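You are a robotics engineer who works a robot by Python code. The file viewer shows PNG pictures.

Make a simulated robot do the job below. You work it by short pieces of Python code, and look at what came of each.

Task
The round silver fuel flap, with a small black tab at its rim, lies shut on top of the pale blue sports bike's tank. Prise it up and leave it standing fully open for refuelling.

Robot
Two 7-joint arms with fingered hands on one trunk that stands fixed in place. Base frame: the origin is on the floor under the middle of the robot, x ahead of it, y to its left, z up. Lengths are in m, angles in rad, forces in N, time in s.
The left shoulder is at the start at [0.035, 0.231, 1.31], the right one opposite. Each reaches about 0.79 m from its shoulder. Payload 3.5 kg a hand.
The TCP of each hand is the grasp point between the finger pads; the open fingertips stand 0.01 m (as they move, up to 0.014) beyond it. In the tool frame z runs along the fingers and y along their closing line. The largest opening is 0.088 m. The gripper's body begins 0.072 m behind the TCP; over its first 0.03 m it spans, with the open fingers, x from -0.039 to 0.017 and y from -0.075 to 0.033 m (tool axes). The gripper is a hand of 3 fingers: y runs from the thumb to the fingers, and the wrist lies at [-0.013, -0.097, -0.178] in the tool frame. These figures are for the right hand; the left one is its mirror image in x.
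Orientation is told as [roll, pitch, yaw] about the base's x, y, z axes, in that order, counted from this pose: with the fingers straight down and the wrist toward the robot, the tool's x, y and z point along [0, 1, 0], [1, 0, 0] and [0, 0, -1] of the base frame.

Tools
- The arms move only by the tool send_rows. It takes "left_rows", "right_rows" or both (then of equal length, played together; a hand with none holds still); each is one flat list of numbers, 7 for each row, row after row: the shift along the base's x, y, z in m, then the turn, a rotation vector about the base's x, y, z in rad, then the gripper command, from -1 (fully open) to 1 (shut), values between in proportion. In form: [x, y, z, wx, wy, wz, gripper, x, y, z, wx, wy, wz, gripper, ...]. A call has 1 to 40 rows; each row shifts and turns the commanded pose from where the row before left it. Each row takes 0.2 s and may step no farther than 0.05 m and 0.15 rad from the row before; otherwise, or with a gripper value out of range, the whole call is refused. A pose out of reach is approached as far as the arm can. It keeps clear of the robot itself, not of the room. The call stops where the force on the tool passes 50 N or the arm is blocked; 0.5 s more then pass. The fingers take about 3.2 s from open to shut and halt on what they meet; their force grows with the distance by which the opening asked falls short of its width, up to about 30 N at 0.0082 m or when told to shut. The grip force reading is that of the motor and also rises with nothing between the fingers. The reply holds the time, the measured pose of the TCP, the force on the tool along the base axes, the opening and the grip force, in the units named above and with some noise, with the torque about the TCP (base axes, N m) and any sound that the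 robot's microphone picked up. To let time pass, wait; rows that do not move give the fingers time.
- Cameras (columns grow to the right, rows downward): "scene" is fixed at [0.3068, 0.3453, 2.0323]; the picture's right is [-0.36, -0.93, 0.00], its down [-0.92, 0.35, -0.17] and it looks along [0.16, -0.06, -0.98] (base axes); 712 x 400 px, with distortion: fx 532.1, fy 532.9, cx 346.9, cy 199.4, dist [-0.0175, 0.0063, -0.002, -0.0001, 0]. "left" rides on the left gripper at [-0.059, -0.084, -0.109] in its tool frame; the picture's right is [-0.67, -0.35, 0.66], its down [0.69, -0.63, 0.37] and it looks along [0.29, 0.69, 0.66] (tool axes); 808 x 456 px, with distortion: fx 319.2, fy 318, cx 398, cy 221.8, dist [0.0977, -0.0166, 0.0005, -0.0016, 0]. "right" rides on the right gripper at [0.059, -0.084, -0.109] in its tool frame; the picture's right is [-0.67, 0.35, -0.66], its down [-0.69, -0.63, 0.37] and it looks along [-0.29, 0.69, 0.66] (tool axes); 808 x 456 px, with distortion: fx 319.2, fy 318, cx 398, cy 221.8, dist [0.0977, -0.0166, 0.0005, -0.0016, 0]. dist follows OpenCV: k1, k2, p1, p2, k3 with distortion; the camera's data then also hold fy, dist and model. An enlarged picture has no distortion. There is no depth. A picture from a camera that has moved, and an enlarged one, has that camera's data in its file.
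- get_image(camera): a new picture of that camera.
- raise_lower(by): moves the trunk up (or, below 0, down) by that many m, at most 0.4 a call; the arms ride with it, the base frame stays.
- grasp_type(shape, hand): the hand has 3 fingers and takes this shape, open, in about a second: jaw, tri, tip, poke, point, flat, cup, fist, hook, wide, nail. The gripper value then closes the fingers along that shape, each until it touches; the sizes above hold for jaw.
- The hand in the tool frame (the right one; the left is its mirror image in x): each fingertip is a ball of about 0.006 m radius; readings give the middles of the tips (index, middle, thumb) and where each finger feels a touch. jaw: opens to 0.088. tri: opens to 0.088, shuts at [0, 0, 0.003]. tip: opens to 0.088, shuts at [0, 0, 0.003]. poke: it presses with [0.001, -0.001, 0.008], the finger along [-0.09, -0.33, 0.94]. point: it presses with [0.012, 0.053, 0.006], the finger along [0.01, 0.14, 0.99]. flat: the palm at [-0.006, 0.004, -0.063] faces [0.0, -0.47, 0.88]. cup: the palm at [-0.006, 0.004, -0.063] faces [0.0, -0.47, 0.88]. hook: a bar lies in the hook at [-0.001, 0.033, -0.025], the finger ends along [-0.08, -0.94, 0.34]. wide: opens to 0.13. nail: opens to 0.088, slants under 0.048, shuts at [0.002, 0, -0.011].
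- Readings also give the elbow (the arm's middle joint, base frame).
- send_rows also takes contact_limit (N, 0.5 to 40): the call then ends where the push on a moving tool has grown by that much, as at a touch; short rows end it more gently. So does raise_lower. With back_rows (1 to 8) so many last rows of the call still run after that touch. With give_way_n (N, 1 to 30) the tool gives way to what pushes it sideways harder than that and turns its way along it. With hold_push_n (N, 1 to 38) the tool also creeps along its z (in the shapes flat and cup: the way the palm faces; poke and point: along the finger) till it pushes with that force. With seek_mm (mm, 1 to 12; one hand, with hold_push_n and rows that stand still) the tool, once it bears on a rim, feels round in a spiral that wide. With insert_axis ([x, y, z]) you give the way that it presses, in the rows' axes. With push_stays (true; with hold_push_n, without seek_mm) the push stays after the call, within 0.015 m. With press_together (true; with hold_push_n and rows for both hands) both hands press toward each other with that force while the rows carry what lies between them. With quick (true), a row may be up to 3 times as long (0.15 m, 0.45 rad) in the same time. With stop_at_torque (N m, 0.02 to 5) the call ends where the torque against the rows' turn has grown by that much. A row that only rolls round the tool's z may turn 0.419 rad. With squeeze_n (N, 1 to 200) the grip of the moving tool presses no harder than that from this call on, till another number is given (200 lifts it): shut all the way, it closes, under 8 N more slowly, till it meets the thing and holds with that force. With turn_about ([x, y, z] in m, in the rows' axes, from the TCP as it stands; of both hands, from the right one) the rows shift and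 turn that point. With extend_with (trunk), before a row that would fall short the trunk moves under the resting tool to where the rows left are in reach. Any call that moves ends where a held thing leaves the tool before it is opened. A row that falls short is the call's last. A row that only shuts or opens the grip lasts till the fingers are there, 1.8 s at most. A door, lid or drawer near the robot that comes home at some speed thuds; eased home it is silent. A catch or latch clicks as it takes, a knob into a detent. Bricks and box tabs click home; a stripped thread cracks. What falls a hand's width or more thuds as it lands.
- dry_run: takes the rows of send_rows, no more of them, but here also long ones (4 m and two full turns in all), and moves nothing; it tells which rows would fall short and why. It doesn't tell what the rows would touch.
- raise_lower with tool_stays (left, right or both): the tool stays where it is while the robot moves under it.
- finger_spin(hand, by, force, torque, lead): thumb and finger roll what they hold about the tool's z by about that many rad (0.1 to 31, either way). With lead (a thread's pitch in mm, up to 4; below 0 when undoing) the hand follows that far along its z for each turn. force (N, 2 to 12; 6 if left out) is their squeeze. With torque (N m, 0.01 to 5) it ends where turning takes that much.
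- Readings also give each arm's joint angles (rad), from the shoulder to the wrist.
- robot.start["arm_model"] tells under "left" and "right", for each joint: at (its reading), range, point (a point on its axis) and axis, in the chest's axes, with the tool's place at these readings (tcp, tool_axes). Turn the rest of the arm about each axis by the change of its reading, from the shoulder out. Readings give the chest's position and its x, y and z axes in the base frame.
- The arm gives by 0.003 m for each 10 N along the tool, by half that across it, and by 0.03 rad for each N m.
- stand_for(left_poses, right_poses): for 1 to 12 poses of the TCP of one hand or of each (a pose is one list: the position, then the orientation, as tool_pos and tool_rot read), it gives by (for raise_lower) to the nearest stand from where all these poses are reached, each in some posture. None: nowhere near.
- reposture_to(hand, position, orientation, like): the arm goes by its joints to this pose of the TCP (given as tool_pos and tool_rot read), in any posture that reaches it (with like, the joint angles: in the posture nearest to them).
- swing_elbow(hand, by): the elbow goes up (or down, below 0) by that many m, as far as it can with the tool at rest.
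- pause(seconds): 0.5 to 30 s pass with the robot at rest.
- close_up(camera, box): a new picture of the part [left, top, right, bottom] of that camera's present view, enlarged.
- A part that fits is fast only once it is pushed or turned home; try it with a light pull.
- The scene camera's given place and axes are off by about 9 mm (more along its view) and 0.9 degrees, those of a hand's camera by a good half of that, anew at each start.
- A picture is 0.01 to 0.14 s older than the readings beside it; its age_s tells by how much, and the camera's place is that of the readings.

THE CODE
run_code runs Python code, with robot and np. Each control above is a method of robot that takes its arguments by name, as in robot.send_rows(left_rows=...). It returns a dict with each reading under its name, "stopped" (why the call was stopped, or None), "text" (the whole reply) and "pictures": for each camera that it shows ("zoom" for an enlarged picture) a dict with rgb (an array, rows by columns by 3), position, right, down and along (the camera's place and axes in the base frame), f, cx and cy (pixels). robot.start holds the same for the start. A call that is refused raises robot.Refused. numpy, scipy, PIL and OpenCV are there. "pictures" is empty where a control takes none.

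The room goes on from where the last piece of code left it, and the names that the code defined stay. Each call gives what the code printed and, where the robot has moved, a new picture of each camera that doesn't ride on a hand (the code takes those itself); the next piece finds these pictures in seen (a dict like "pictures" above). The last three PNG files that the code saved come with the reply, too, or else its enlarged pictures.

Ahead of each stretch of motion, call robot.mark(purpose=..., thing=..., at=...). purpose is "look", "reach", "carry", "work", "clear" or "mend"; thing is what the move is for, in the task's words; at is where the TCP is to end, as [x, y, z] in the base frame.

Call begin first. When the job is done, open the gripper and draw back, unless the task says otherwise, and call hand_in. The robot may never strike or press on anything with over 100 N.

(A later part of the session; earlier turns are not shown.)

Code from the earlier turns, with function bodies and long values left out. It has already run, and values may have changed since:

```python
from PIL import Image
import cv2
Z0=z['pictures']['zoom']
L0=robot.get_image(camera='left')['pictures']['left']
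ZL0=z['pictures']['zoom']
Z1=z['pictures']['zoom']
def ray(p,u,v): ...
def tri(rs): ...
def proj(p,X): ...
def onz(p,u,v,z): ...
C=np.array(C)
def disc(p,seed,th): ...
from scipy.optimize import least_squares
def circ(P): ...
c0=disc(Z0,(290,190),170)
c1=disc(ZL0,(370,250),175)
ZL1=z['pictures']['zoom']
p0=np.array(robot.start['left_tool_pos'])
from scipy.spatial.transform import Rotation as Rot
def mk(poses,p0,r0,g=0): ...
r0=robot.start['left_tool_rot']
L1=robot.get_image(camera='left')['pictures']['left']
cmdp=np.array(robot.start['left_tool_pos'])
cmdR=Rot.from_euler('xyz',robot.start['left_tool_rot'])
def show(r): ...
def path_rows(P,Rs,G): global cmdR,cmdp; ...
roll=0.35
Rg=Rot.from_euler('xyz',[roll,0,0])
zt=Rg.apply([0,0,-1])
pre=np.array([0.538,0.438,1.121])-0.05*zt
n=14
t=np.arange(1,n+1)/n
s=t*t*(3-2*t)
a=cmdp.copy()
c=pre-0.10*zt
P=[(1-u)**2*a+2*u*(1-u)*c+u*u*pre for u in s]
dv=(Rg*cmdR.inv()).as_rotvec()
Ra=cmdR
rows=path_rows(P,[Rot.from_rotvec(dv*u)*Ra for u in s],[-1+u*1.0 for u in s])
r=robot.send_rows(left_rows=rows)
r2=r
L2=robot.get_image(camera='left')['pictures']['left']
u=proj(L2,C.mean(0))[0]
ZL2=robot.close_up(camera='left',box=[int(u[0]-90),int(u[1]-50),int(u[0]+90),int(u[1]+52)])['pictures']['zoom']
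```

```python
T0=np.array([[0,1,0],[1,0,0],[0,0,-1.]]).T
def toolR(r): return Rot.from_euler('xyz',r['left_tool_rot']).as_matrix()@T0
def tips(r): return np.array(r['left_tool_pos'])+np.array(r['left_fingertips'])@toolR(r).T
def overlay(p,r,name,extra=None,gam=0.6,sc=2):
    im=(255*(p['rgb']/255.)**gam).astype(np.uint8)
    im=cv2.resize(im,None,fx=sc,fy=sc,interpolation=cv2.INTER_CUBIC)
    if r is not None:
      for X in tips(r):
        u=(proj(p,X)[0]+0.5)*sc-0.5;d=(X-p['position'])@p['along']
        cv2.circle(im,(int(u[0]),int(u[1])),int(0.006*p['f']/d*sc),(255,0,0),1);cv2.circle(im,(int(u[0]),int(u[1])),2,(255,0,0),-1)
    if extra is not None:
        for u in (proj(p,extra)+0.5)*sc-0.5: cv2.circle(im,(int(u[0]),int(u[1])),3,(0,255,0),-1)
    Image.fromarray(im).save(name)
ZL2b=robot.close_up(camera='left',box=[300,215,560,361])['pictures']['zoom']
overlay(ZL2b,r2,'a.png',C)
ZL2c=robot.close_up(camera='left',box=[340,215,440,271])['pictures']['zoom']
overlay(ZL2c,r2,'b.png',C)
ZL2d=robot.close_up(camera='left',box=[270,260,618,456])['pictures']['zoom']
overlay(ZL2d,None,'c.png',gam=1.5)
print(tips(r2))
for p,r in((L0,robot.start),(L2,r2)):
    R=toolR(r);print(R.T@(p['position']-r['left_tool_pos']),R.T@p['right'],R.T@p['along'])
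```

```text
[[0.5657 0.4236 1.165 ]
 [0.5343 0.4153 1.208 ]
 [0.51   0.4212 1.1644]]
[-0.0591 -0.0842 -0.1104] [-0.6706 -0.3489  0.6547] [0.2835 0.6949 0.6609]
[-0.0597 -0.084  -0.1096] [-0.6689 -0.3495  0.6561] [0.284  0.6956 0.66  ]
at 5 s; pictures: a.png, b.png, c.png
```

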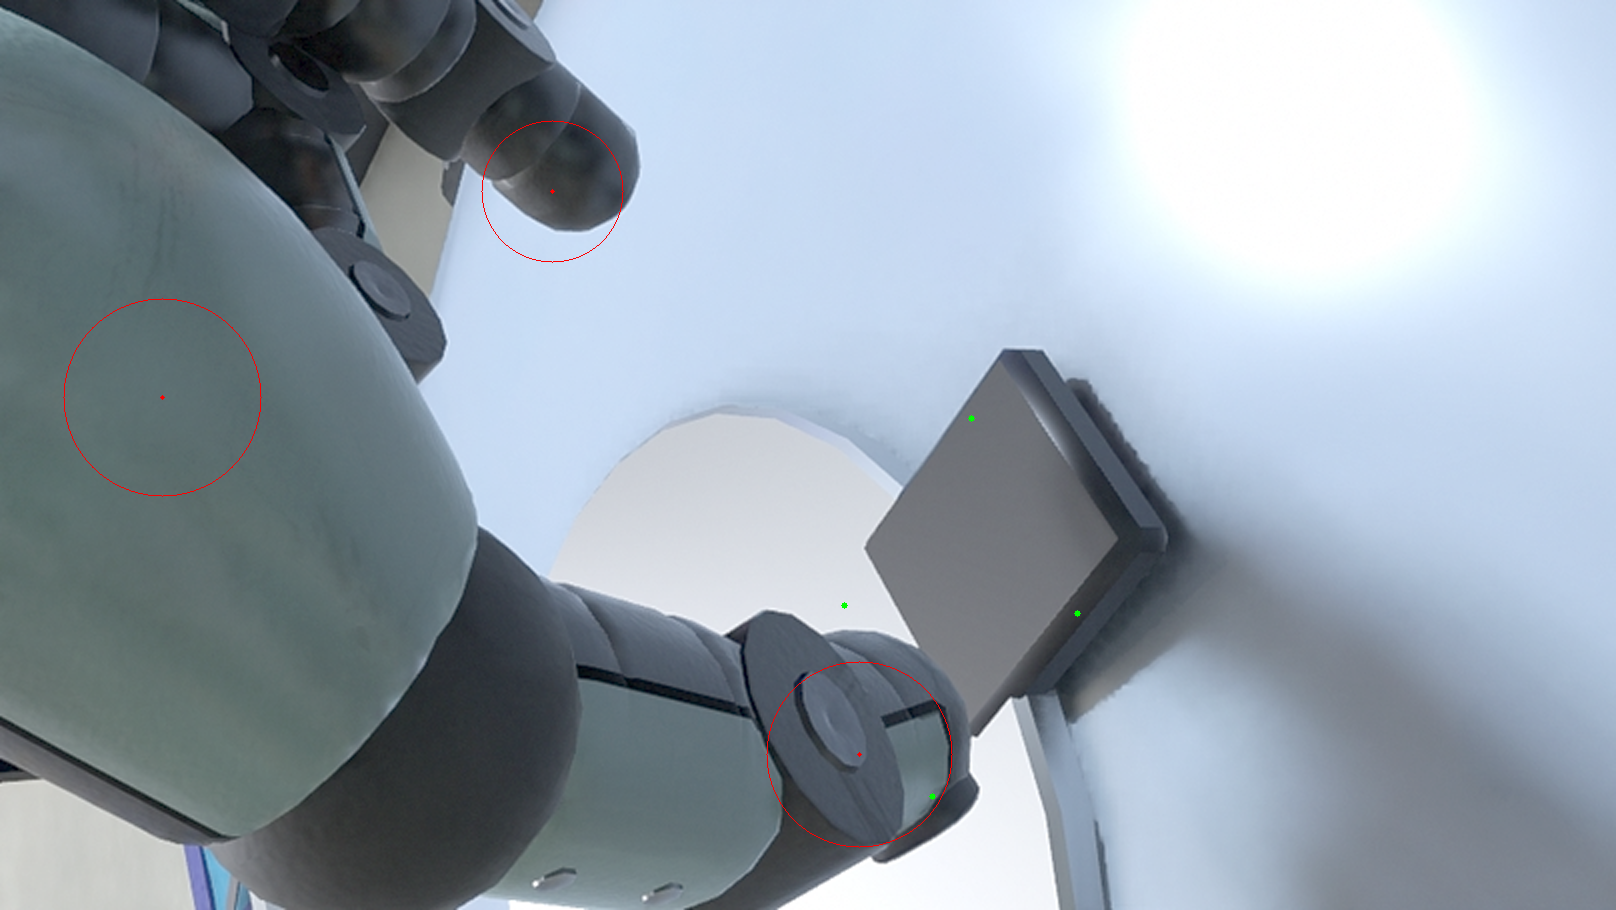

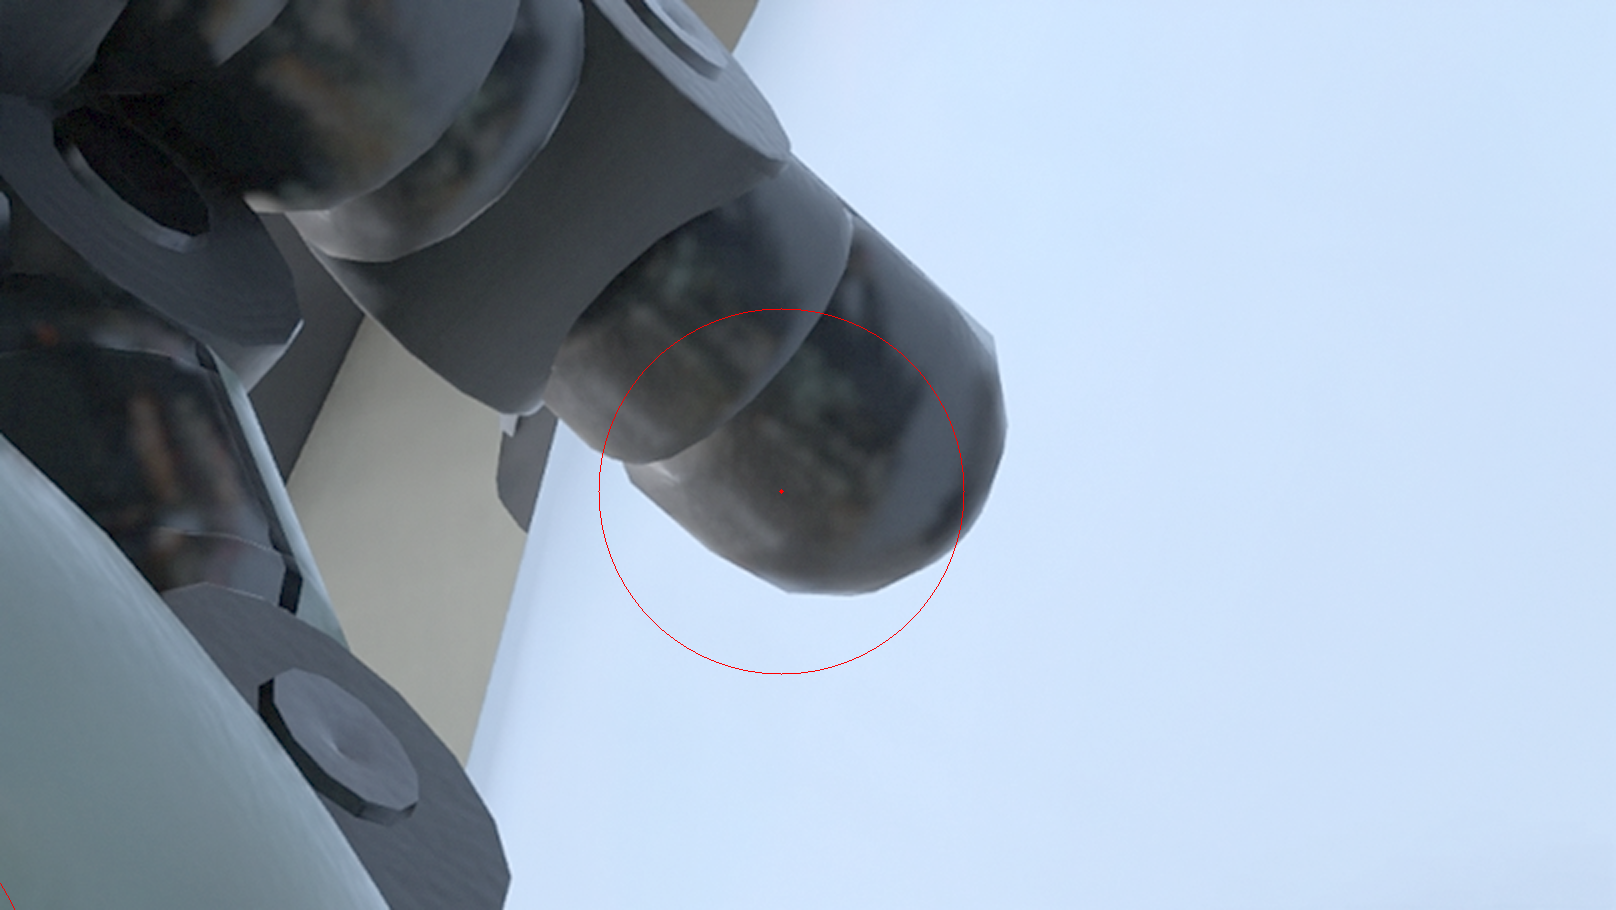

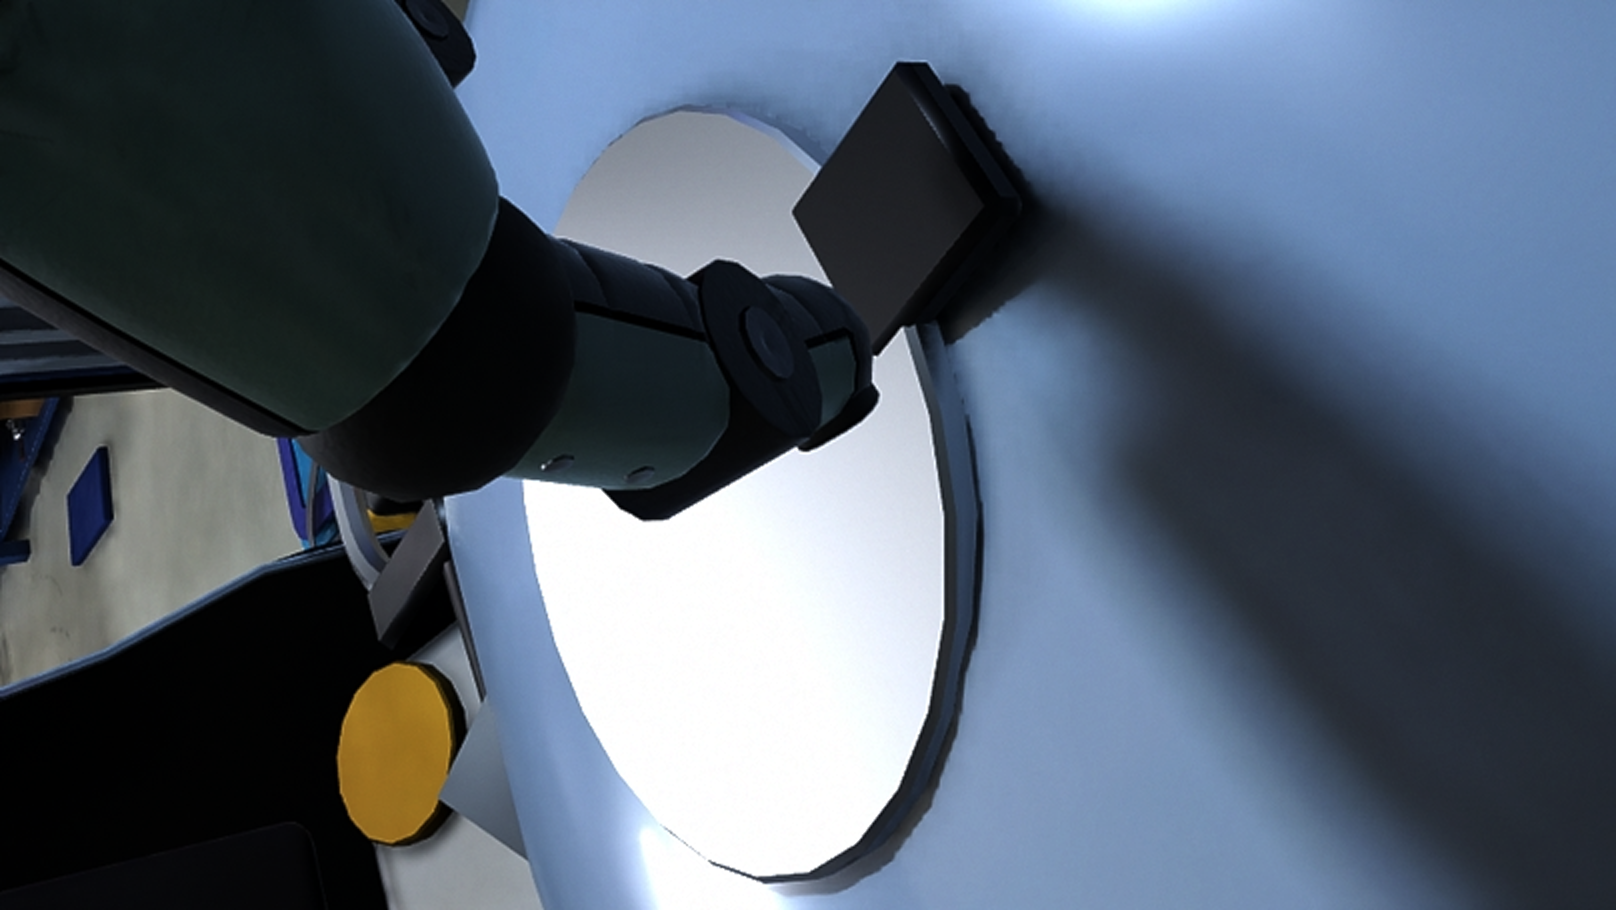

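```python
h=lambda L:[((u+0.5)/2-0.5,(v+0.5)/2-0.5) for u,v in L]
obs_tab=[(Z1,'s',a if False else [(270,152),(414,96),(452,206),(308,260)],0),
 (ZL1,'l',h([(497,531),(868,163),(1081,393),(692,768)]),1),
 (ZL2,'l',h([(692,375),(885,108),(1054,361),(843,640)]),2)]
obs_disc=[(Z0,'s',c0[::25],0),(ZL0,'l',c1[::25],1),(ZL2d,'l',h([(943,620),(944,512),(931,412),(905,328),(930,715),(903,795),(866,850),(820,873),(765,877),(710,860),(525,485),(535,565),(680,110),(728,113),(772,137)]),2)]
obs_tip=[(ZL2c,h([(826,415)])[0],np.array([0,0.028,0.0035]),0.0004),(ZL2b,h([(878,722)])[0],np.array([-0.001,-0.028,0.0034]),0.0008)]
def adj(p,d,e=None):
    B=np.stack([p['right'],p['down'],p['along']],1)
    B2=B@Rot.from_rotvec(d[3:]).as_matrix()
    q=dict(p);q['position']=p['position']+B@d[:3]
    if e is not None:
        q['position']=q['position']+e[:3];B2=Rot.from_rotvec(e[3:]).as_matrix()@B2
    q['right'],q['down'],q['along']=B2.T
    return q
def model(x):
    cx,cy,cz,rad,yaw,y0,y1,w,dz=x[:9]
    R=Rot.from_euler('z',yaw)
    return np.array([cx,cy,cz])+R.apply([[w,-y0,dz],[w,-y1,dz],[-w,-y1,dz],[-w,-y0,dz]])
def res(x):
    D={'s':x[9:15],'l':x[15:21]};E=[None,x[21:27],x[27:33]]
    out=[];M=model(x)
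    for p,k,uv,i in obs_tab:
        q=adj(p,D[k],E[i])
        for X,u in zip(M,uv):
            o,d=ray(q,*u);out+=list(np.cross(X-o,d)/[0.0003,0.00015,0.0001][i])
    for p,k,uv,i in obs_disc:
        q=adj(p,D[k],E[i])
        for u in uv:
            e=(np.linalg.norm(onz(q,*u,x[2])[:2]-x[:2])-x[3])/0.0004
            out.append(np.sign(e)*np.sqrt(np.log1p(e*e)))
    for p,u,tp,sg in obs_tip:
        q=adj(p,D['l']);X=np.array(r2['left_tool_pos'])+toolR(r2)@tp
        o,d=ray(q,*u);out+=list(np.cross(X-o,d)/sg)
    out+=list(x[9:12]/0.006)+list(x[12:15]/0.01)+list(x[15:18]/0.003)+list(x[18:21]/0.006)
    for e in E[1:]: out+=list(e[:3]/0.0005)+list(e[3:]/0.002)
    return np.array(out)
x0=np.r_[0.538,0.499,1.12,0.048,0,0.04,0.067,0.0105,0.002,np.zeros(24)]
sol=least_squares(res,x0,x_scale=0.001)
X=sol.x;sd=np.sqrt(np.diag(np.linalg.inv(sol.jac.T@sol.jac)))
print(X[:9],sd[:9]);print(X[9:15],X[15:21],X[21:]);print(sol.cost);print(model(X))
q=adj(ZL2,X[15:21],X[27:33])
def onx(p,u,v,x):
    o,d=ray(p,u,v);return o+d*(x-o[0])/d[0]
xs=model(X)[2][0]-0.0015
for u in h([(1087,381),(1120,380),(920,586),(962,575),(985,622)]): print(onx(q,*u,xs))
```

```text
[0.5414 0.4993 1.1193 0.0485 0.0038 0.0412 0.068  0.0105 0.0006] [0.0015 0.0013 0.0015 0.0002 0.0051 0.0002 0.0003 0.0001 0.0002]
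[ 0.0005 -0.0009  0.0026  0.0039 -0.0001 -0.0078] [-0.0017  0.0034 -0.      0.0073  0.0026  0.0052] [-0.     -0.0002  0.     -0.0009 -0.0006 -0.0001  0.      0.0002  0.
  0.0007  0.0007 -0.0008]
68.08966895621731
[[0.552  0.4581 1.1199]
 [0.5521 0.4313 1.1199]
 [0.5311 0.4312 1.1199]
 [0.531  0.458  1.1199]]
[0.5296 0.4311 1.1187]
[0.5296 0.4311 1.1159]
[0.5296 0.4508 1.1187]
[0.5296 0.45   1.1157]
[0.5296 0.4556 1.1097]
at 5 s; pictures: none, as the robot has not moved
```

```python
G=np.array([0.5415,0.4382,1.1165])-0.0035*zt
robot.mark(purpose="reach",thing="black tab of the fuel flap",at=[float(v) for v in G])
n=8;t=np.arange(1,n+1)/n;s=t*t*(3-2*t);a0=cmdp.copy()
rows=path_rows([a0+(G-a0)*u for u in s],[Rg]*n,[0.15]*n)
r=robot.send_rows(left_rows=rows,contact_limit=3);show(r);r3=r
L3=robot.get_image(camera='left')['pictures']['left']
ZL3=robot.close_up(camera='left',box=[300,215,560,361])['pictures']['zoom']
overlay(adj(ZL3,X[15:21]),r3,'a.png',model(X))
print(tips(r3))
```

```text
stopped: stopped in row 8 (left hand): the force on the tool changed by as much as was asked; the commanded pose now lies on the row's line, as far along as the tool got
clock: 7.8
left_tool_pos: [0.5421, 0.4377, 1.1214]
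left_tool_rot: [0.348, 0.003, 0.003]
left_ft_force: [0.8, 0.2, 0.1]
left_moment: [-0.02, -0.01, -0.01]
left_grip_width: 0.0373
left_finger_force: 0.0
left_shape: tip
left_fingertips: [[-0.0006, 0.0253, 0.0034], [0.0072, -0.0032, -0.0387], [-0.0004, -0.0263, 0.0021]]
left_joint angles: [1.065, -0.024, 0.995, 1.646, 1.997, 1.906, 1.552]
left_elbow: [0.2982, 0.2063, 1.1358]
left joints allow a turn about the tool's z of: [1.745, -1.047]
stopped in row 8 (left hand): the force on the tool changed by as much as was asked; the commanded pose now lies on the row's line, as far along as the tool got
[[0.5674 0.4384 1.1179]
 [0.539  0.4313 1.1602]
 [0.5158 0.438  1.1194]]
at 8 s; pictures: scene, a.png
```

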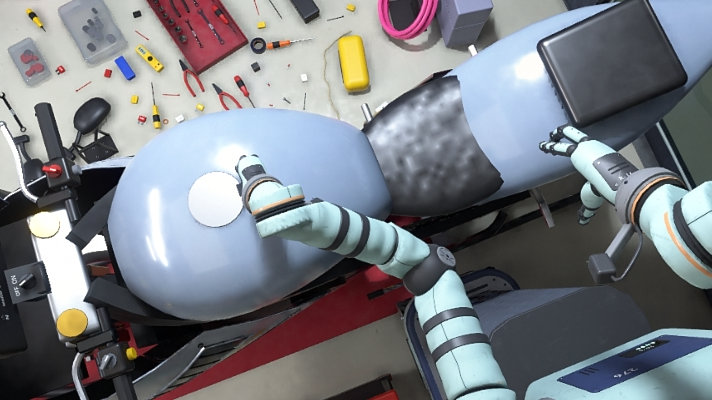

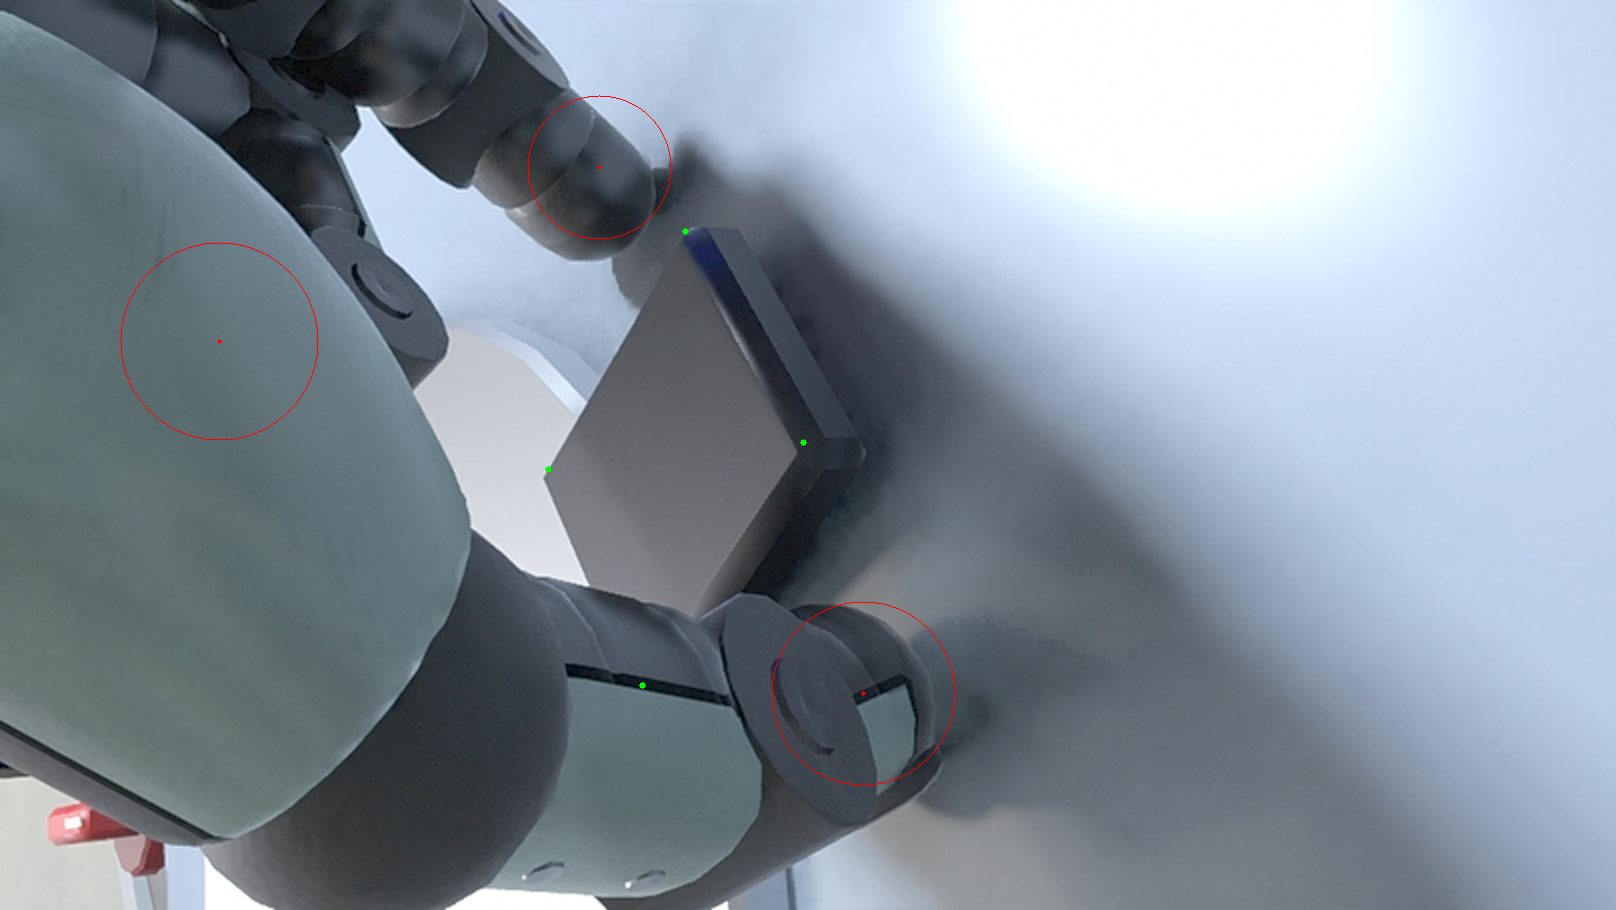

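```python
A=robot.close_up(camera='left',box=[400,295,510,357])['pictures']['zoom']
overlay(A,None,'a.png',gam=0.5)
B=robot.close_up(camera='left',box=[350,220,460,282])['pictures']['zoom']
overlay(B,None,'b.png',gam=0.5)
R3=robot.get_image(camera='right')['pictures']['right']
Image.fromarray(np.vstack([L3['rgb'],R3['rgb']])).save('c.png')
print(proj(R3,G))
print([k for k in r3])
```

```text
[[ 27.6762 -34.3273]]
['stopped', 'text', 'clock', 'left_tool_pos', 'left_tool_rot', 'left_ft_force', 'left_moment', 'left_grip_width', 'left_finger_force', 'left_shape', 'left_fingertips', 'left_joint angles', 'left_elbow', 'right_tool_pos', 'right_tool_rot', 'right_ft_force', 'right_moment', 'right_grip_width', 'right_finger_force', 'right_shape', 'right_fingertips', 'right_joint angles', 'right_elbow', "left joints allow a turn about the tool's z of", 'trunk travel left (down, up)', 'chest position', 'chest axes', 'stopped in row 8 (left hand)', 'pictures']
at 8 s; pictures: a.png, b.png, c.png
```

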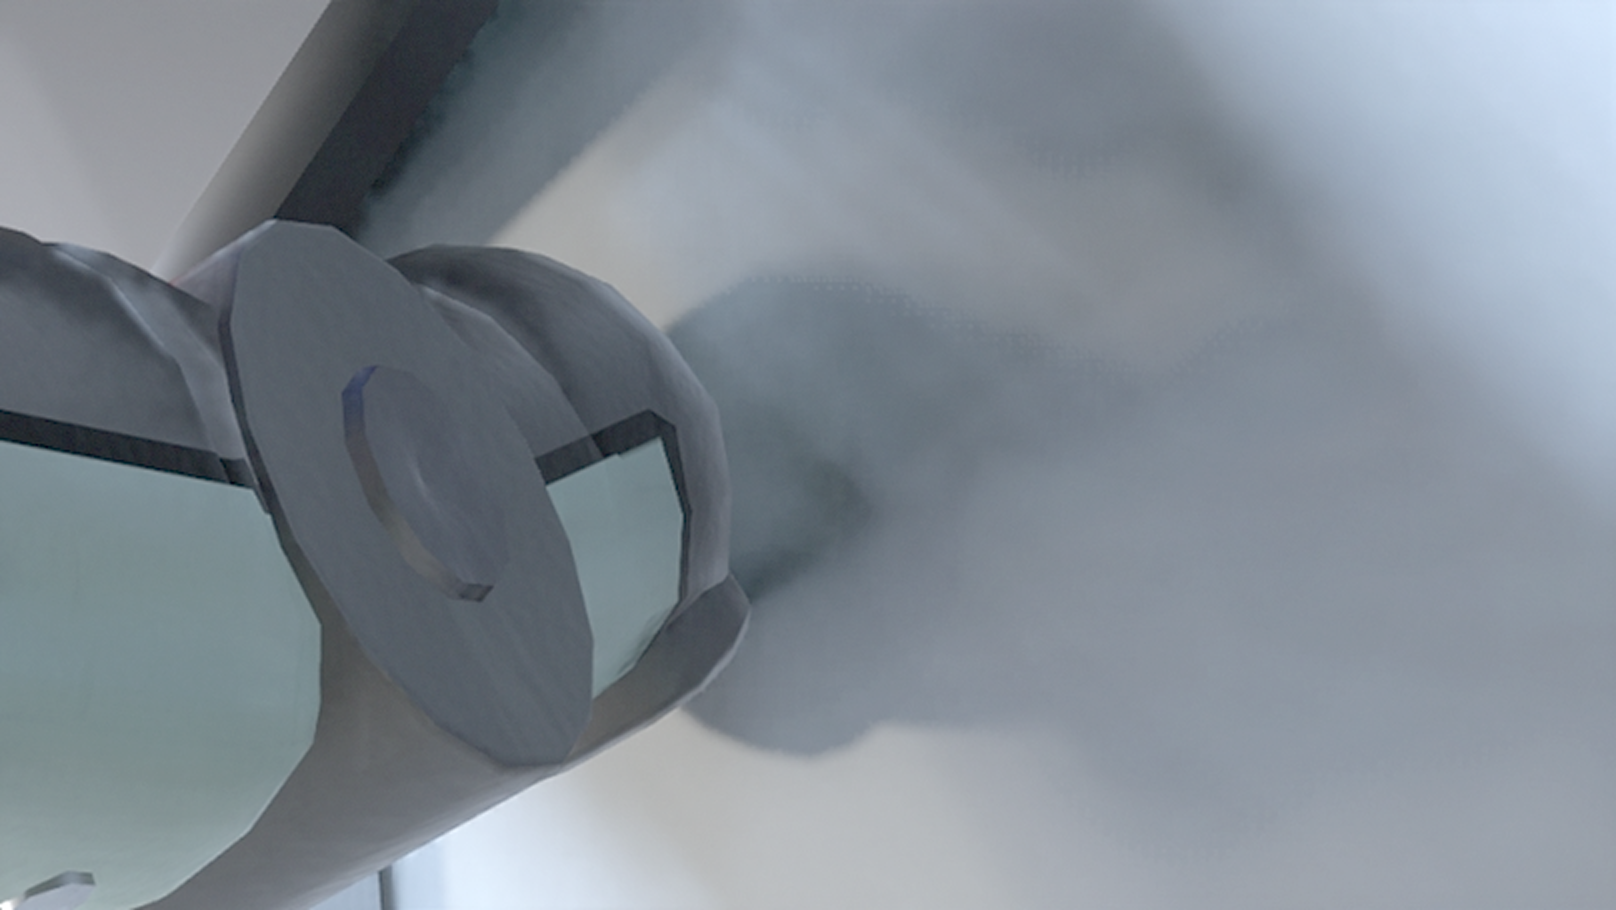

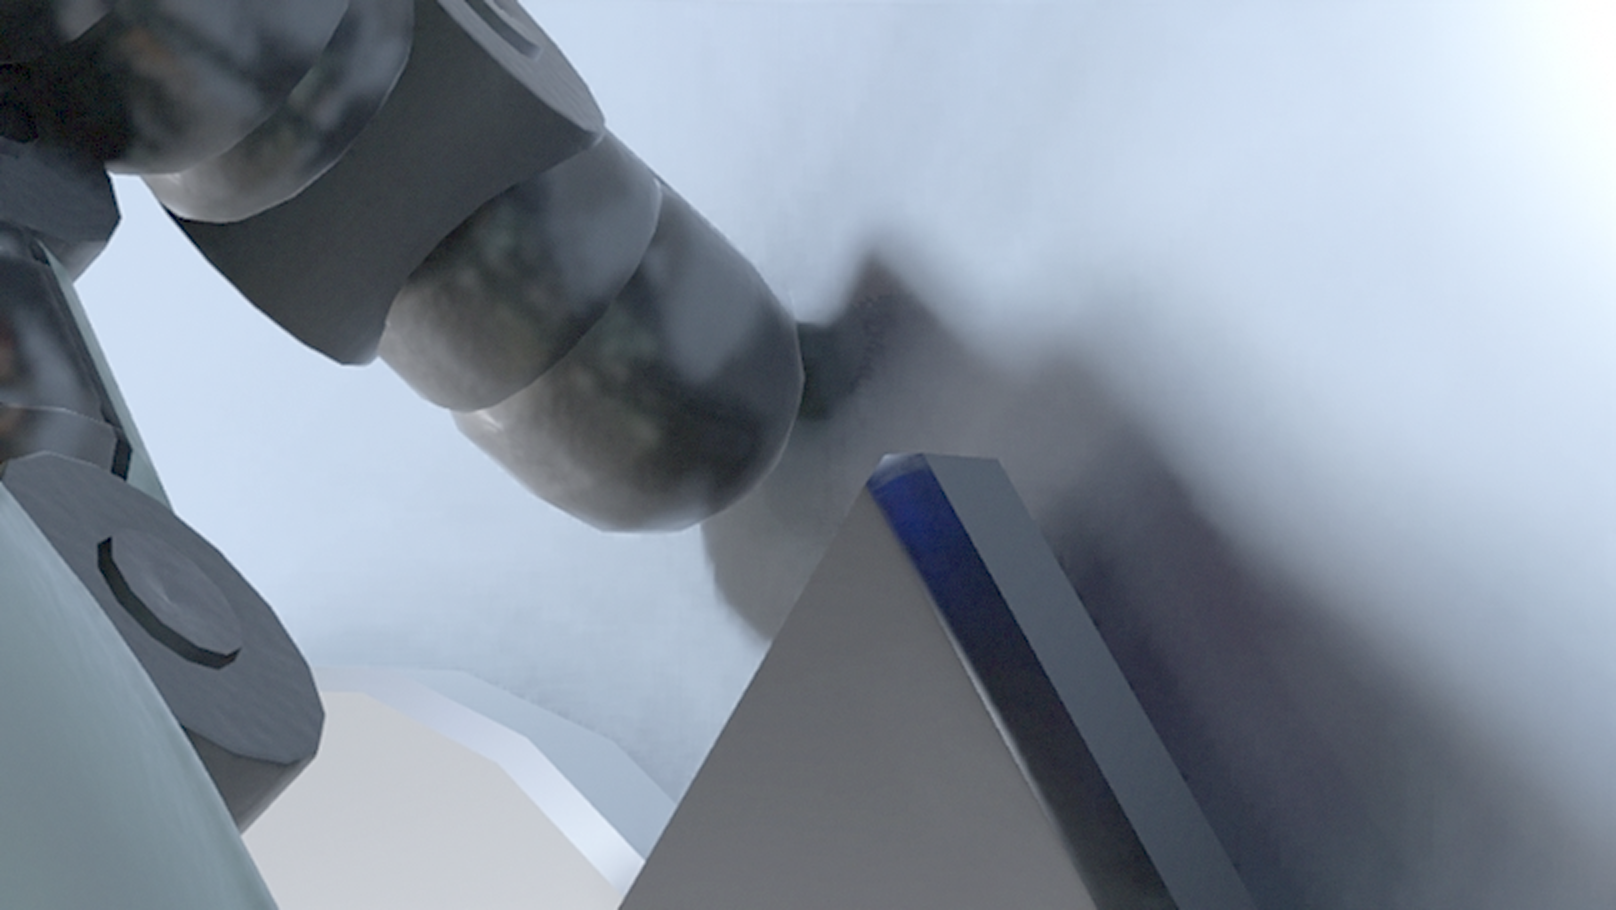

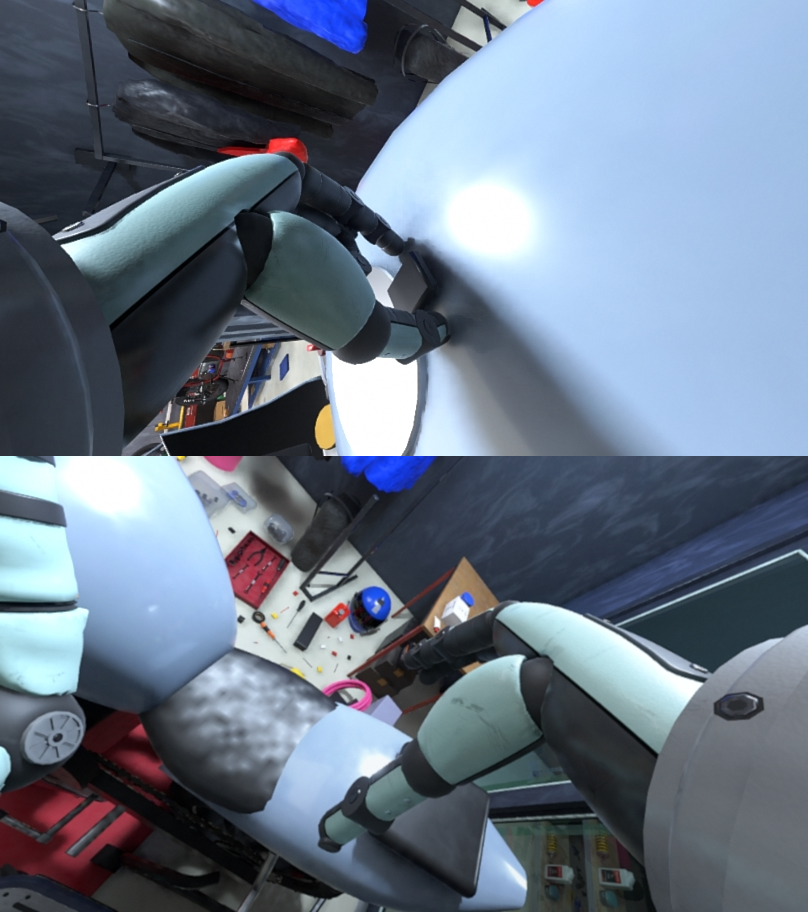

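```python
r=robot.send_rows(left_rows=[0,0,0,0,0,0,1],squeeze_n=12);show(r);r4=r
ZL4=robot.close_up(camera='left',box=[300,215,560,361])['pictures']['zoom']
overlay(adj(ZL4,X[15:21]),r4,'a.png',model(X))
print(tips(r4))
```

```text
stopped: None
clock: 9.5
left_tool_pos: [0.5428, 0.4377, 1.1226]
left_tool_rot: [0.348, 0.003, 0.003]
left_ft_force: [-0.3, -0.7, 2.5]
left_mean force: [-0.08, -0.4, 2.09]
left_moment: [0.0, 0.07, 0.03]
left_grip_width: 0.0186
left_finger_force: 11.6
left_shape: tip
left_fingertips: [[-0.0004, 0.0153, 0.0023], [0.0068, -0.0033, -0.0448], [0.0013, -0.0167, 0.0017]]
left_touch: [[-0.0007, 0.0121, 0.0033], -, [0.0005, -0.0134, 0.0042]]
left_joint angles: [1.065, -0.024, 0.995, 1.648, 1.995, 1.909, 1.548]
left_elbow: [0.2982, 0.2063, 1.1358]
left joints allow a turn about the tool's z of: [1.745, -1.047]
[[0.5581 0.4382 1.1203]
 [0.5397 0.4288 1.167 ]
 [0.5261 0.4395 1.1215]]
at 9 s; pictures: scene, a.png
```

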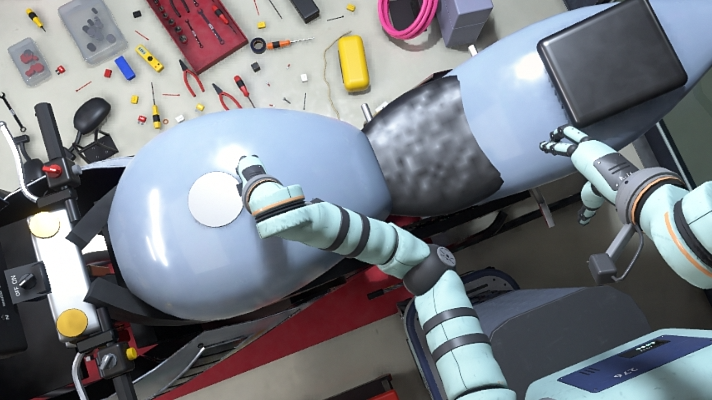

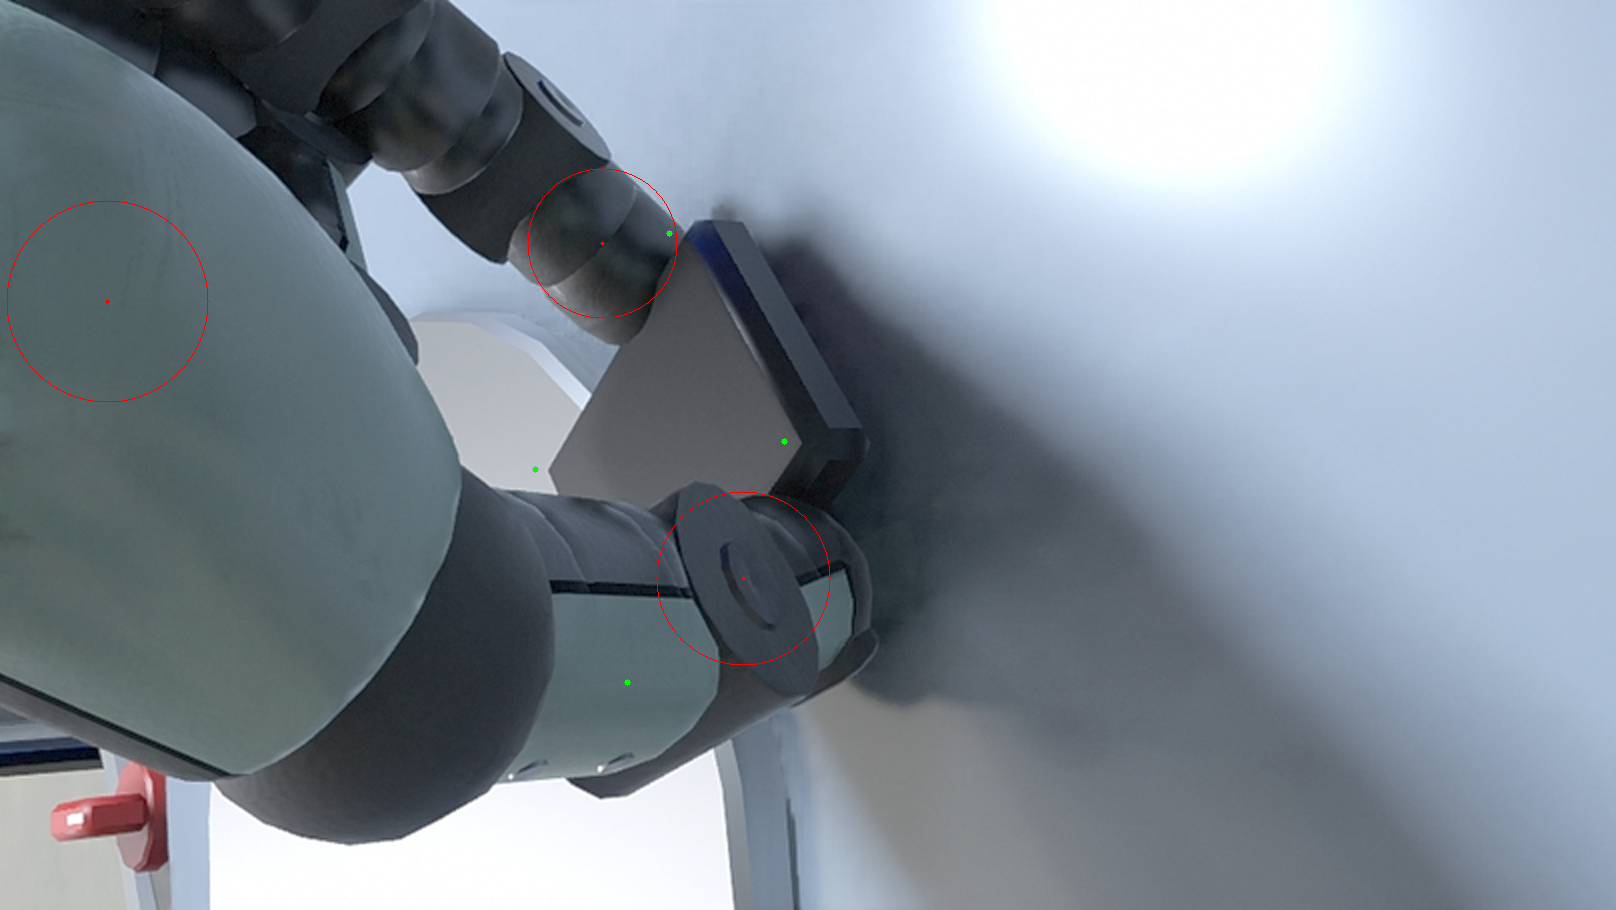

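```python
H=np.array([0.5415,0.5493,1.116]);P0=np.array([0.5415,0.4385,1.118])
def rollat(d): return 0.35-0.45*d/110
def arc(d,H=H):
    R=Rot.from_euler('x',rollat(d))
    return H+Rot.from_euler('x',-np.radians(d)).apply(P0-H)-0.0035*R.apply([0,0,-1]),R
cmdp,cmdR=arc(0);print(cmdp)
robot.mark(purpose="work",thing="fuel flap",at=[float(v) for v in arc(100)[0]])
ds=[1,2.5,4.5,7,9.5,12,14.5,17,19.5,22,24.5,27,29,30]
rows=path_rows([arc(d)[0] for d in ds],[arc(d)[1] for d in ds],[1]*len(ds))
r=robot.send_rows(left_rows=rows,contact_limit=14);show(r);r5=r
L5=robot.get_image(camera='left')['pictures']['left']
ZL5=robot.close_up(camera='left',box=[220,210,656,456])['pictures']['zoom']
def flap_pts(d,H=H):
    th=np.linspace(0,2*np.pi,48,endpoint=False)
    P=np.vstack([model(X),X[:3]+X[3]*np.c_[np.cos(th),np.sin(th),0*th]])
    return H+Rot.from_euler('x',-np.radians(d)).apply(P-H)
overlay(adj(ZL5,X[15:21]),r5,'a.png',flap_pts(30),gam=0.9)
ZS5=robot.close_up(camera='scene',box=[170,160,290,240])['pictures']['zoom']
overlay(adj(ZS5,X[9:15]),None,'b.png',flap_pts(30),gam=1)
```

```text
[0.5415 0.4373 1.1213]
stopped: stopped in row 10 (left hand): the held thing left the tool; the commanded pose is now the measured one
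clock: 11.7
left_tool_pos: [0.5416, 0.4454, 1.1588]
left_tool_rot: [0.271, -0.002, 0.002]
left_ft_force: [-0.5, -1.1, 0.7]
left_moment: [0.02, 0.01, 0.01]
left_grip_width: 0.0085
left_finger_force: 0.1
left_shape: tip
left_fingertips: [[-0.0007, 0.0066, 0.0016], [0.0067, -0.0044, -0.045], [0.0004, -0.0082, 0.0002]]
left_joint angles: [1.152, 0.058, 1.021, 1.609, 1.92, 2.07, 1.475]
left_elbow: [0.3125, 0.221, 1.1661]
left joints allow a turn about the tool's z of: [1.571, -1.222]
heard: thud
stopped in row 10 (left hand): the held thing left the tool; the commanded pose is now the measured one
at 12 s; pictures: scene, a.png, b.png
```

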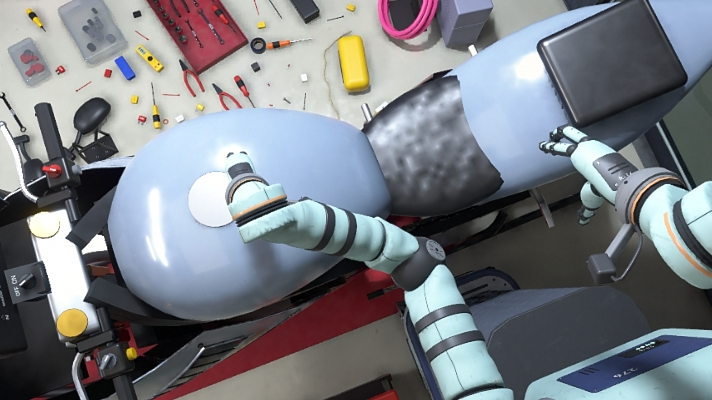

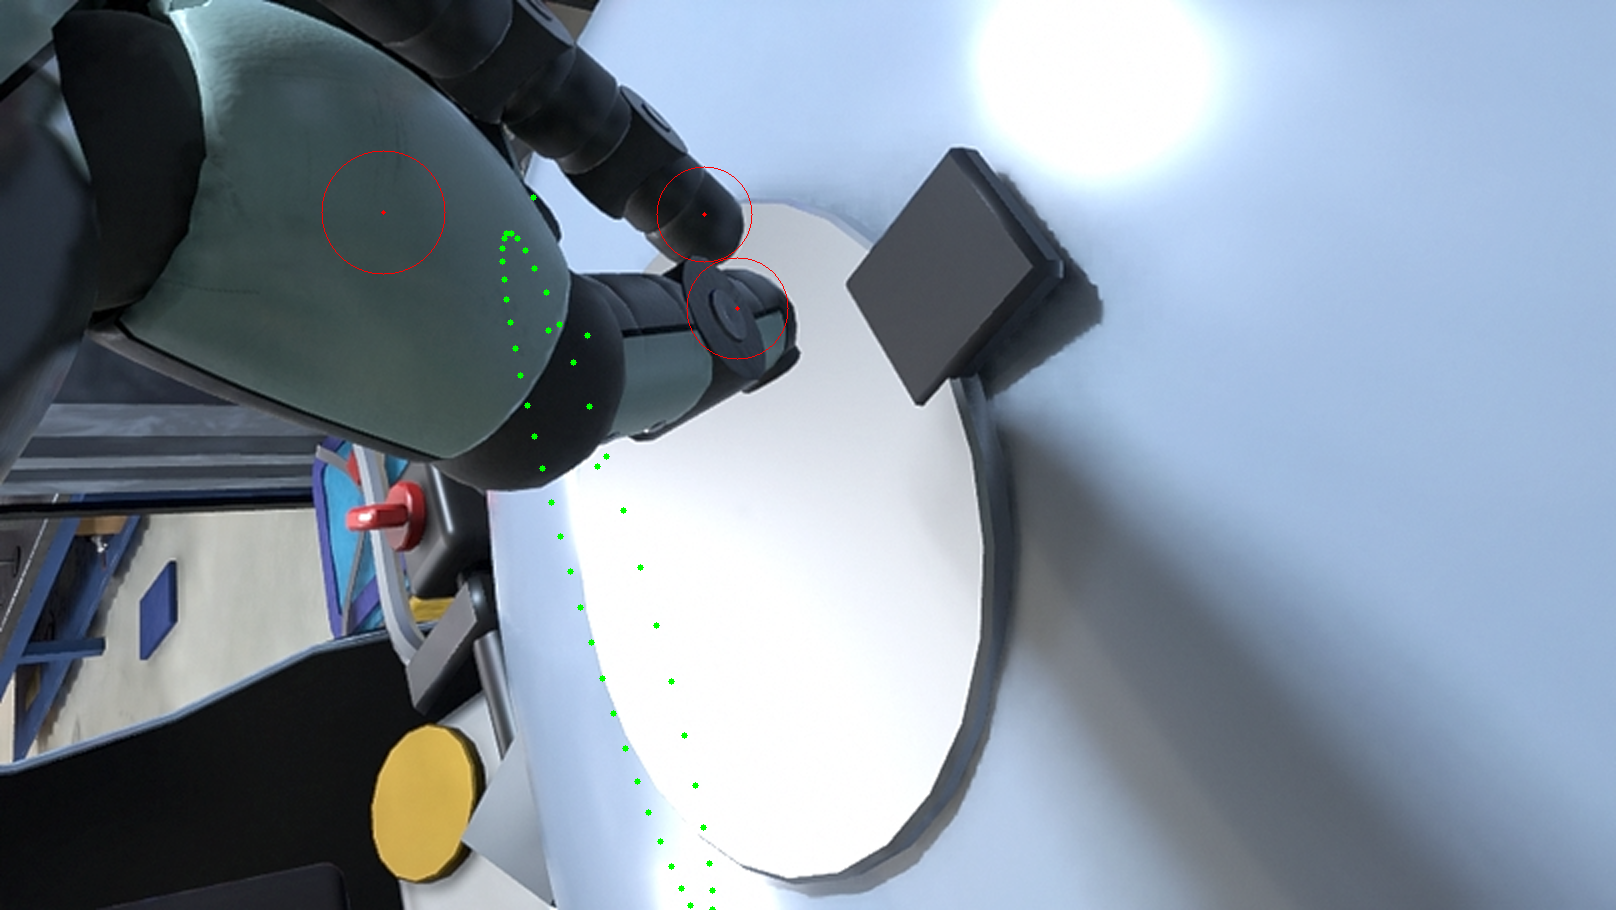

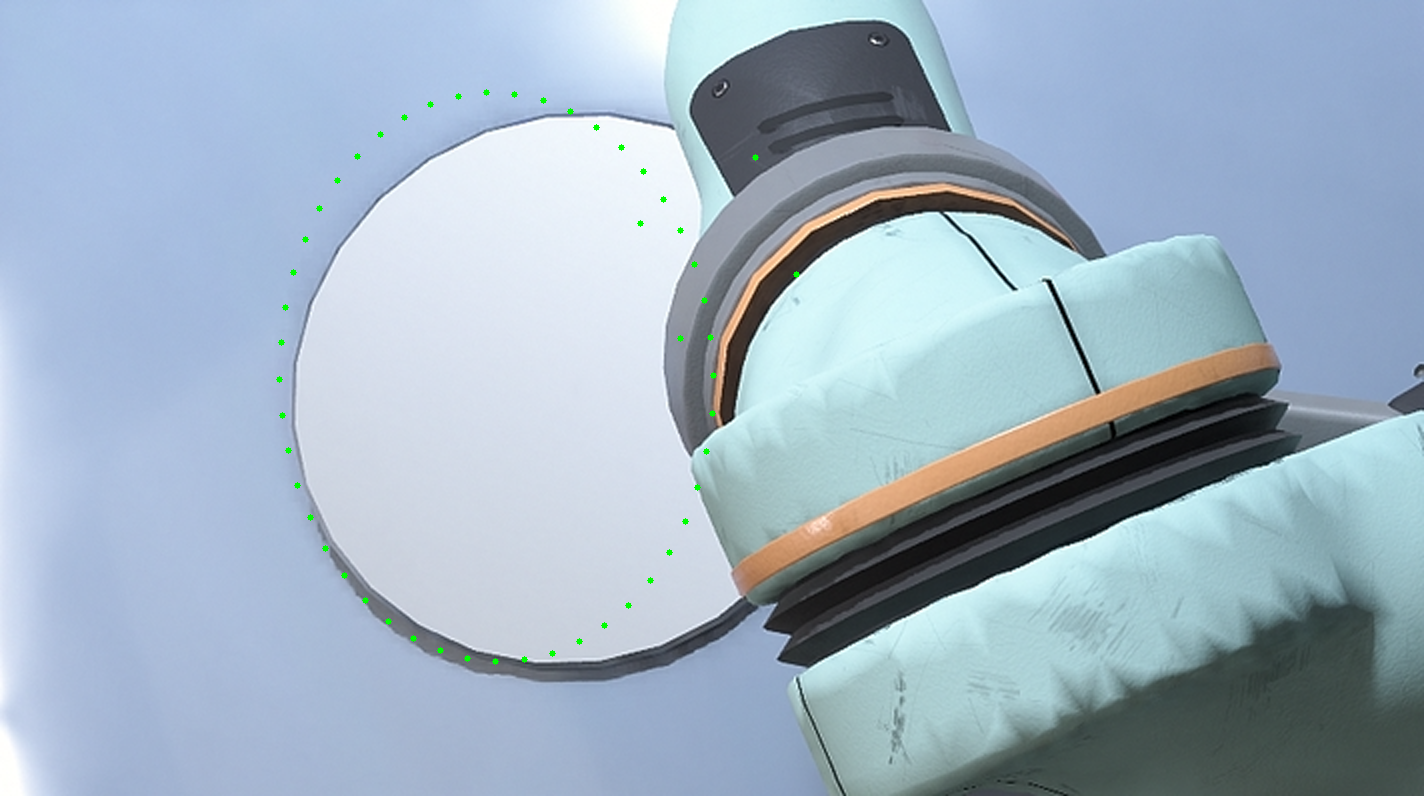

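```python
def fitcam(p,uv,idx,d=None):
    M=model(X)[idx]
    def f(e):
        q=adj(p,X[15:21],e);o=[]
        for P,u in zip(M,uv):
            oo,dd=ray(q,*u);o+=list(np.cross(P-oo,dd)/0.0001)
        return np.r_[o,e[:3]/0.001,e[3:]/0.003]
    e=least_squares(f,np.zeros(6),x_scale=0.001).x
    return adj(p,X[15:21],e),e
q5,e=fitcam(ZL5,h([(847,285),(949,158),(1034,267),(917,402)]),[0,1,2,3]);print(e)
qs=adj(Z1,X[9:15]);q1=adj(ZL1,X[15:21],X[21:27])
print('shadow',tri([ray(q5,*h([(1102,322)])[0]),ray(qs,471,251),ray(q1,*h([(1210,562)])[0])]))
print('shadow2',tri([ray(q5,*h([(992,396)])[0]),ray(qs,357,275),ray(q1,*h([(878,773)])[0])]))
q4,e=fitcam(ZL4,h([(549,470),(689,236),(802,441)]),[0,1,2]);print(e)
print('pinch idx',onx(q4,*h([(622,272)])[0],0.5415+0.016),'thumb',onx(q4,*h([(785,585)])[0],0.5415-0.016))
q3,e=fitcam(ZL3,h([(544,478),(684,244),(797,451)]),[0,1,2]);print(e)
print('open idx',onx(q3,*h([(584,190)])[0],0.5418+0.0255),'thumb',onx(q3,*h([(848,695)])[0],0.5418-0.0255))
A=robot.close_up(camera='scene',box=[525,115,615,165])['pictures']['zoom']
B=robot.close_up(camera='right',box=[300,330,420,398])['pictures']['zoom']
overlay(A,None,'a.png',gam=0.6);overlay(B,None,'b.png',gam=0.6)
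Cc=robot.close_up(camera='left',box=[350,240,490,330])['pictures']['zoom'];overlay(Cc,None,'c.png',gam=0.5)
```

```text
[-0.0002 -0.0011  0.0005 -0.002   0.0006 -0.001 ]
shadow (array([0.5241, 0.4322, 1.1117]), [0.0003736712491190028, 0.0007673604028960735, 0.0005383330700951749])
shadow2 (array([0.5271, 0.4516, 1.1137]), [0.0003242615723036853, 0.00018349064597165994, 0.00047903848168714556])
[ 0.0001  0.0004  0.0013 -0.0014 -0.0017 -0.0001]
pinch idx [0.5575 0.4405 1.1191] thumb [0.5255 0.4394 1.1198]
[-0.0004 -0.0011  0.0005 -0.0024 -0.0012 -0.0006]
open idx [0.5673 0.4397 1.1186] thumb [0.5163 0.4378 1.1199]
at 12 s; pictures: a.png, b.png, c.png
```

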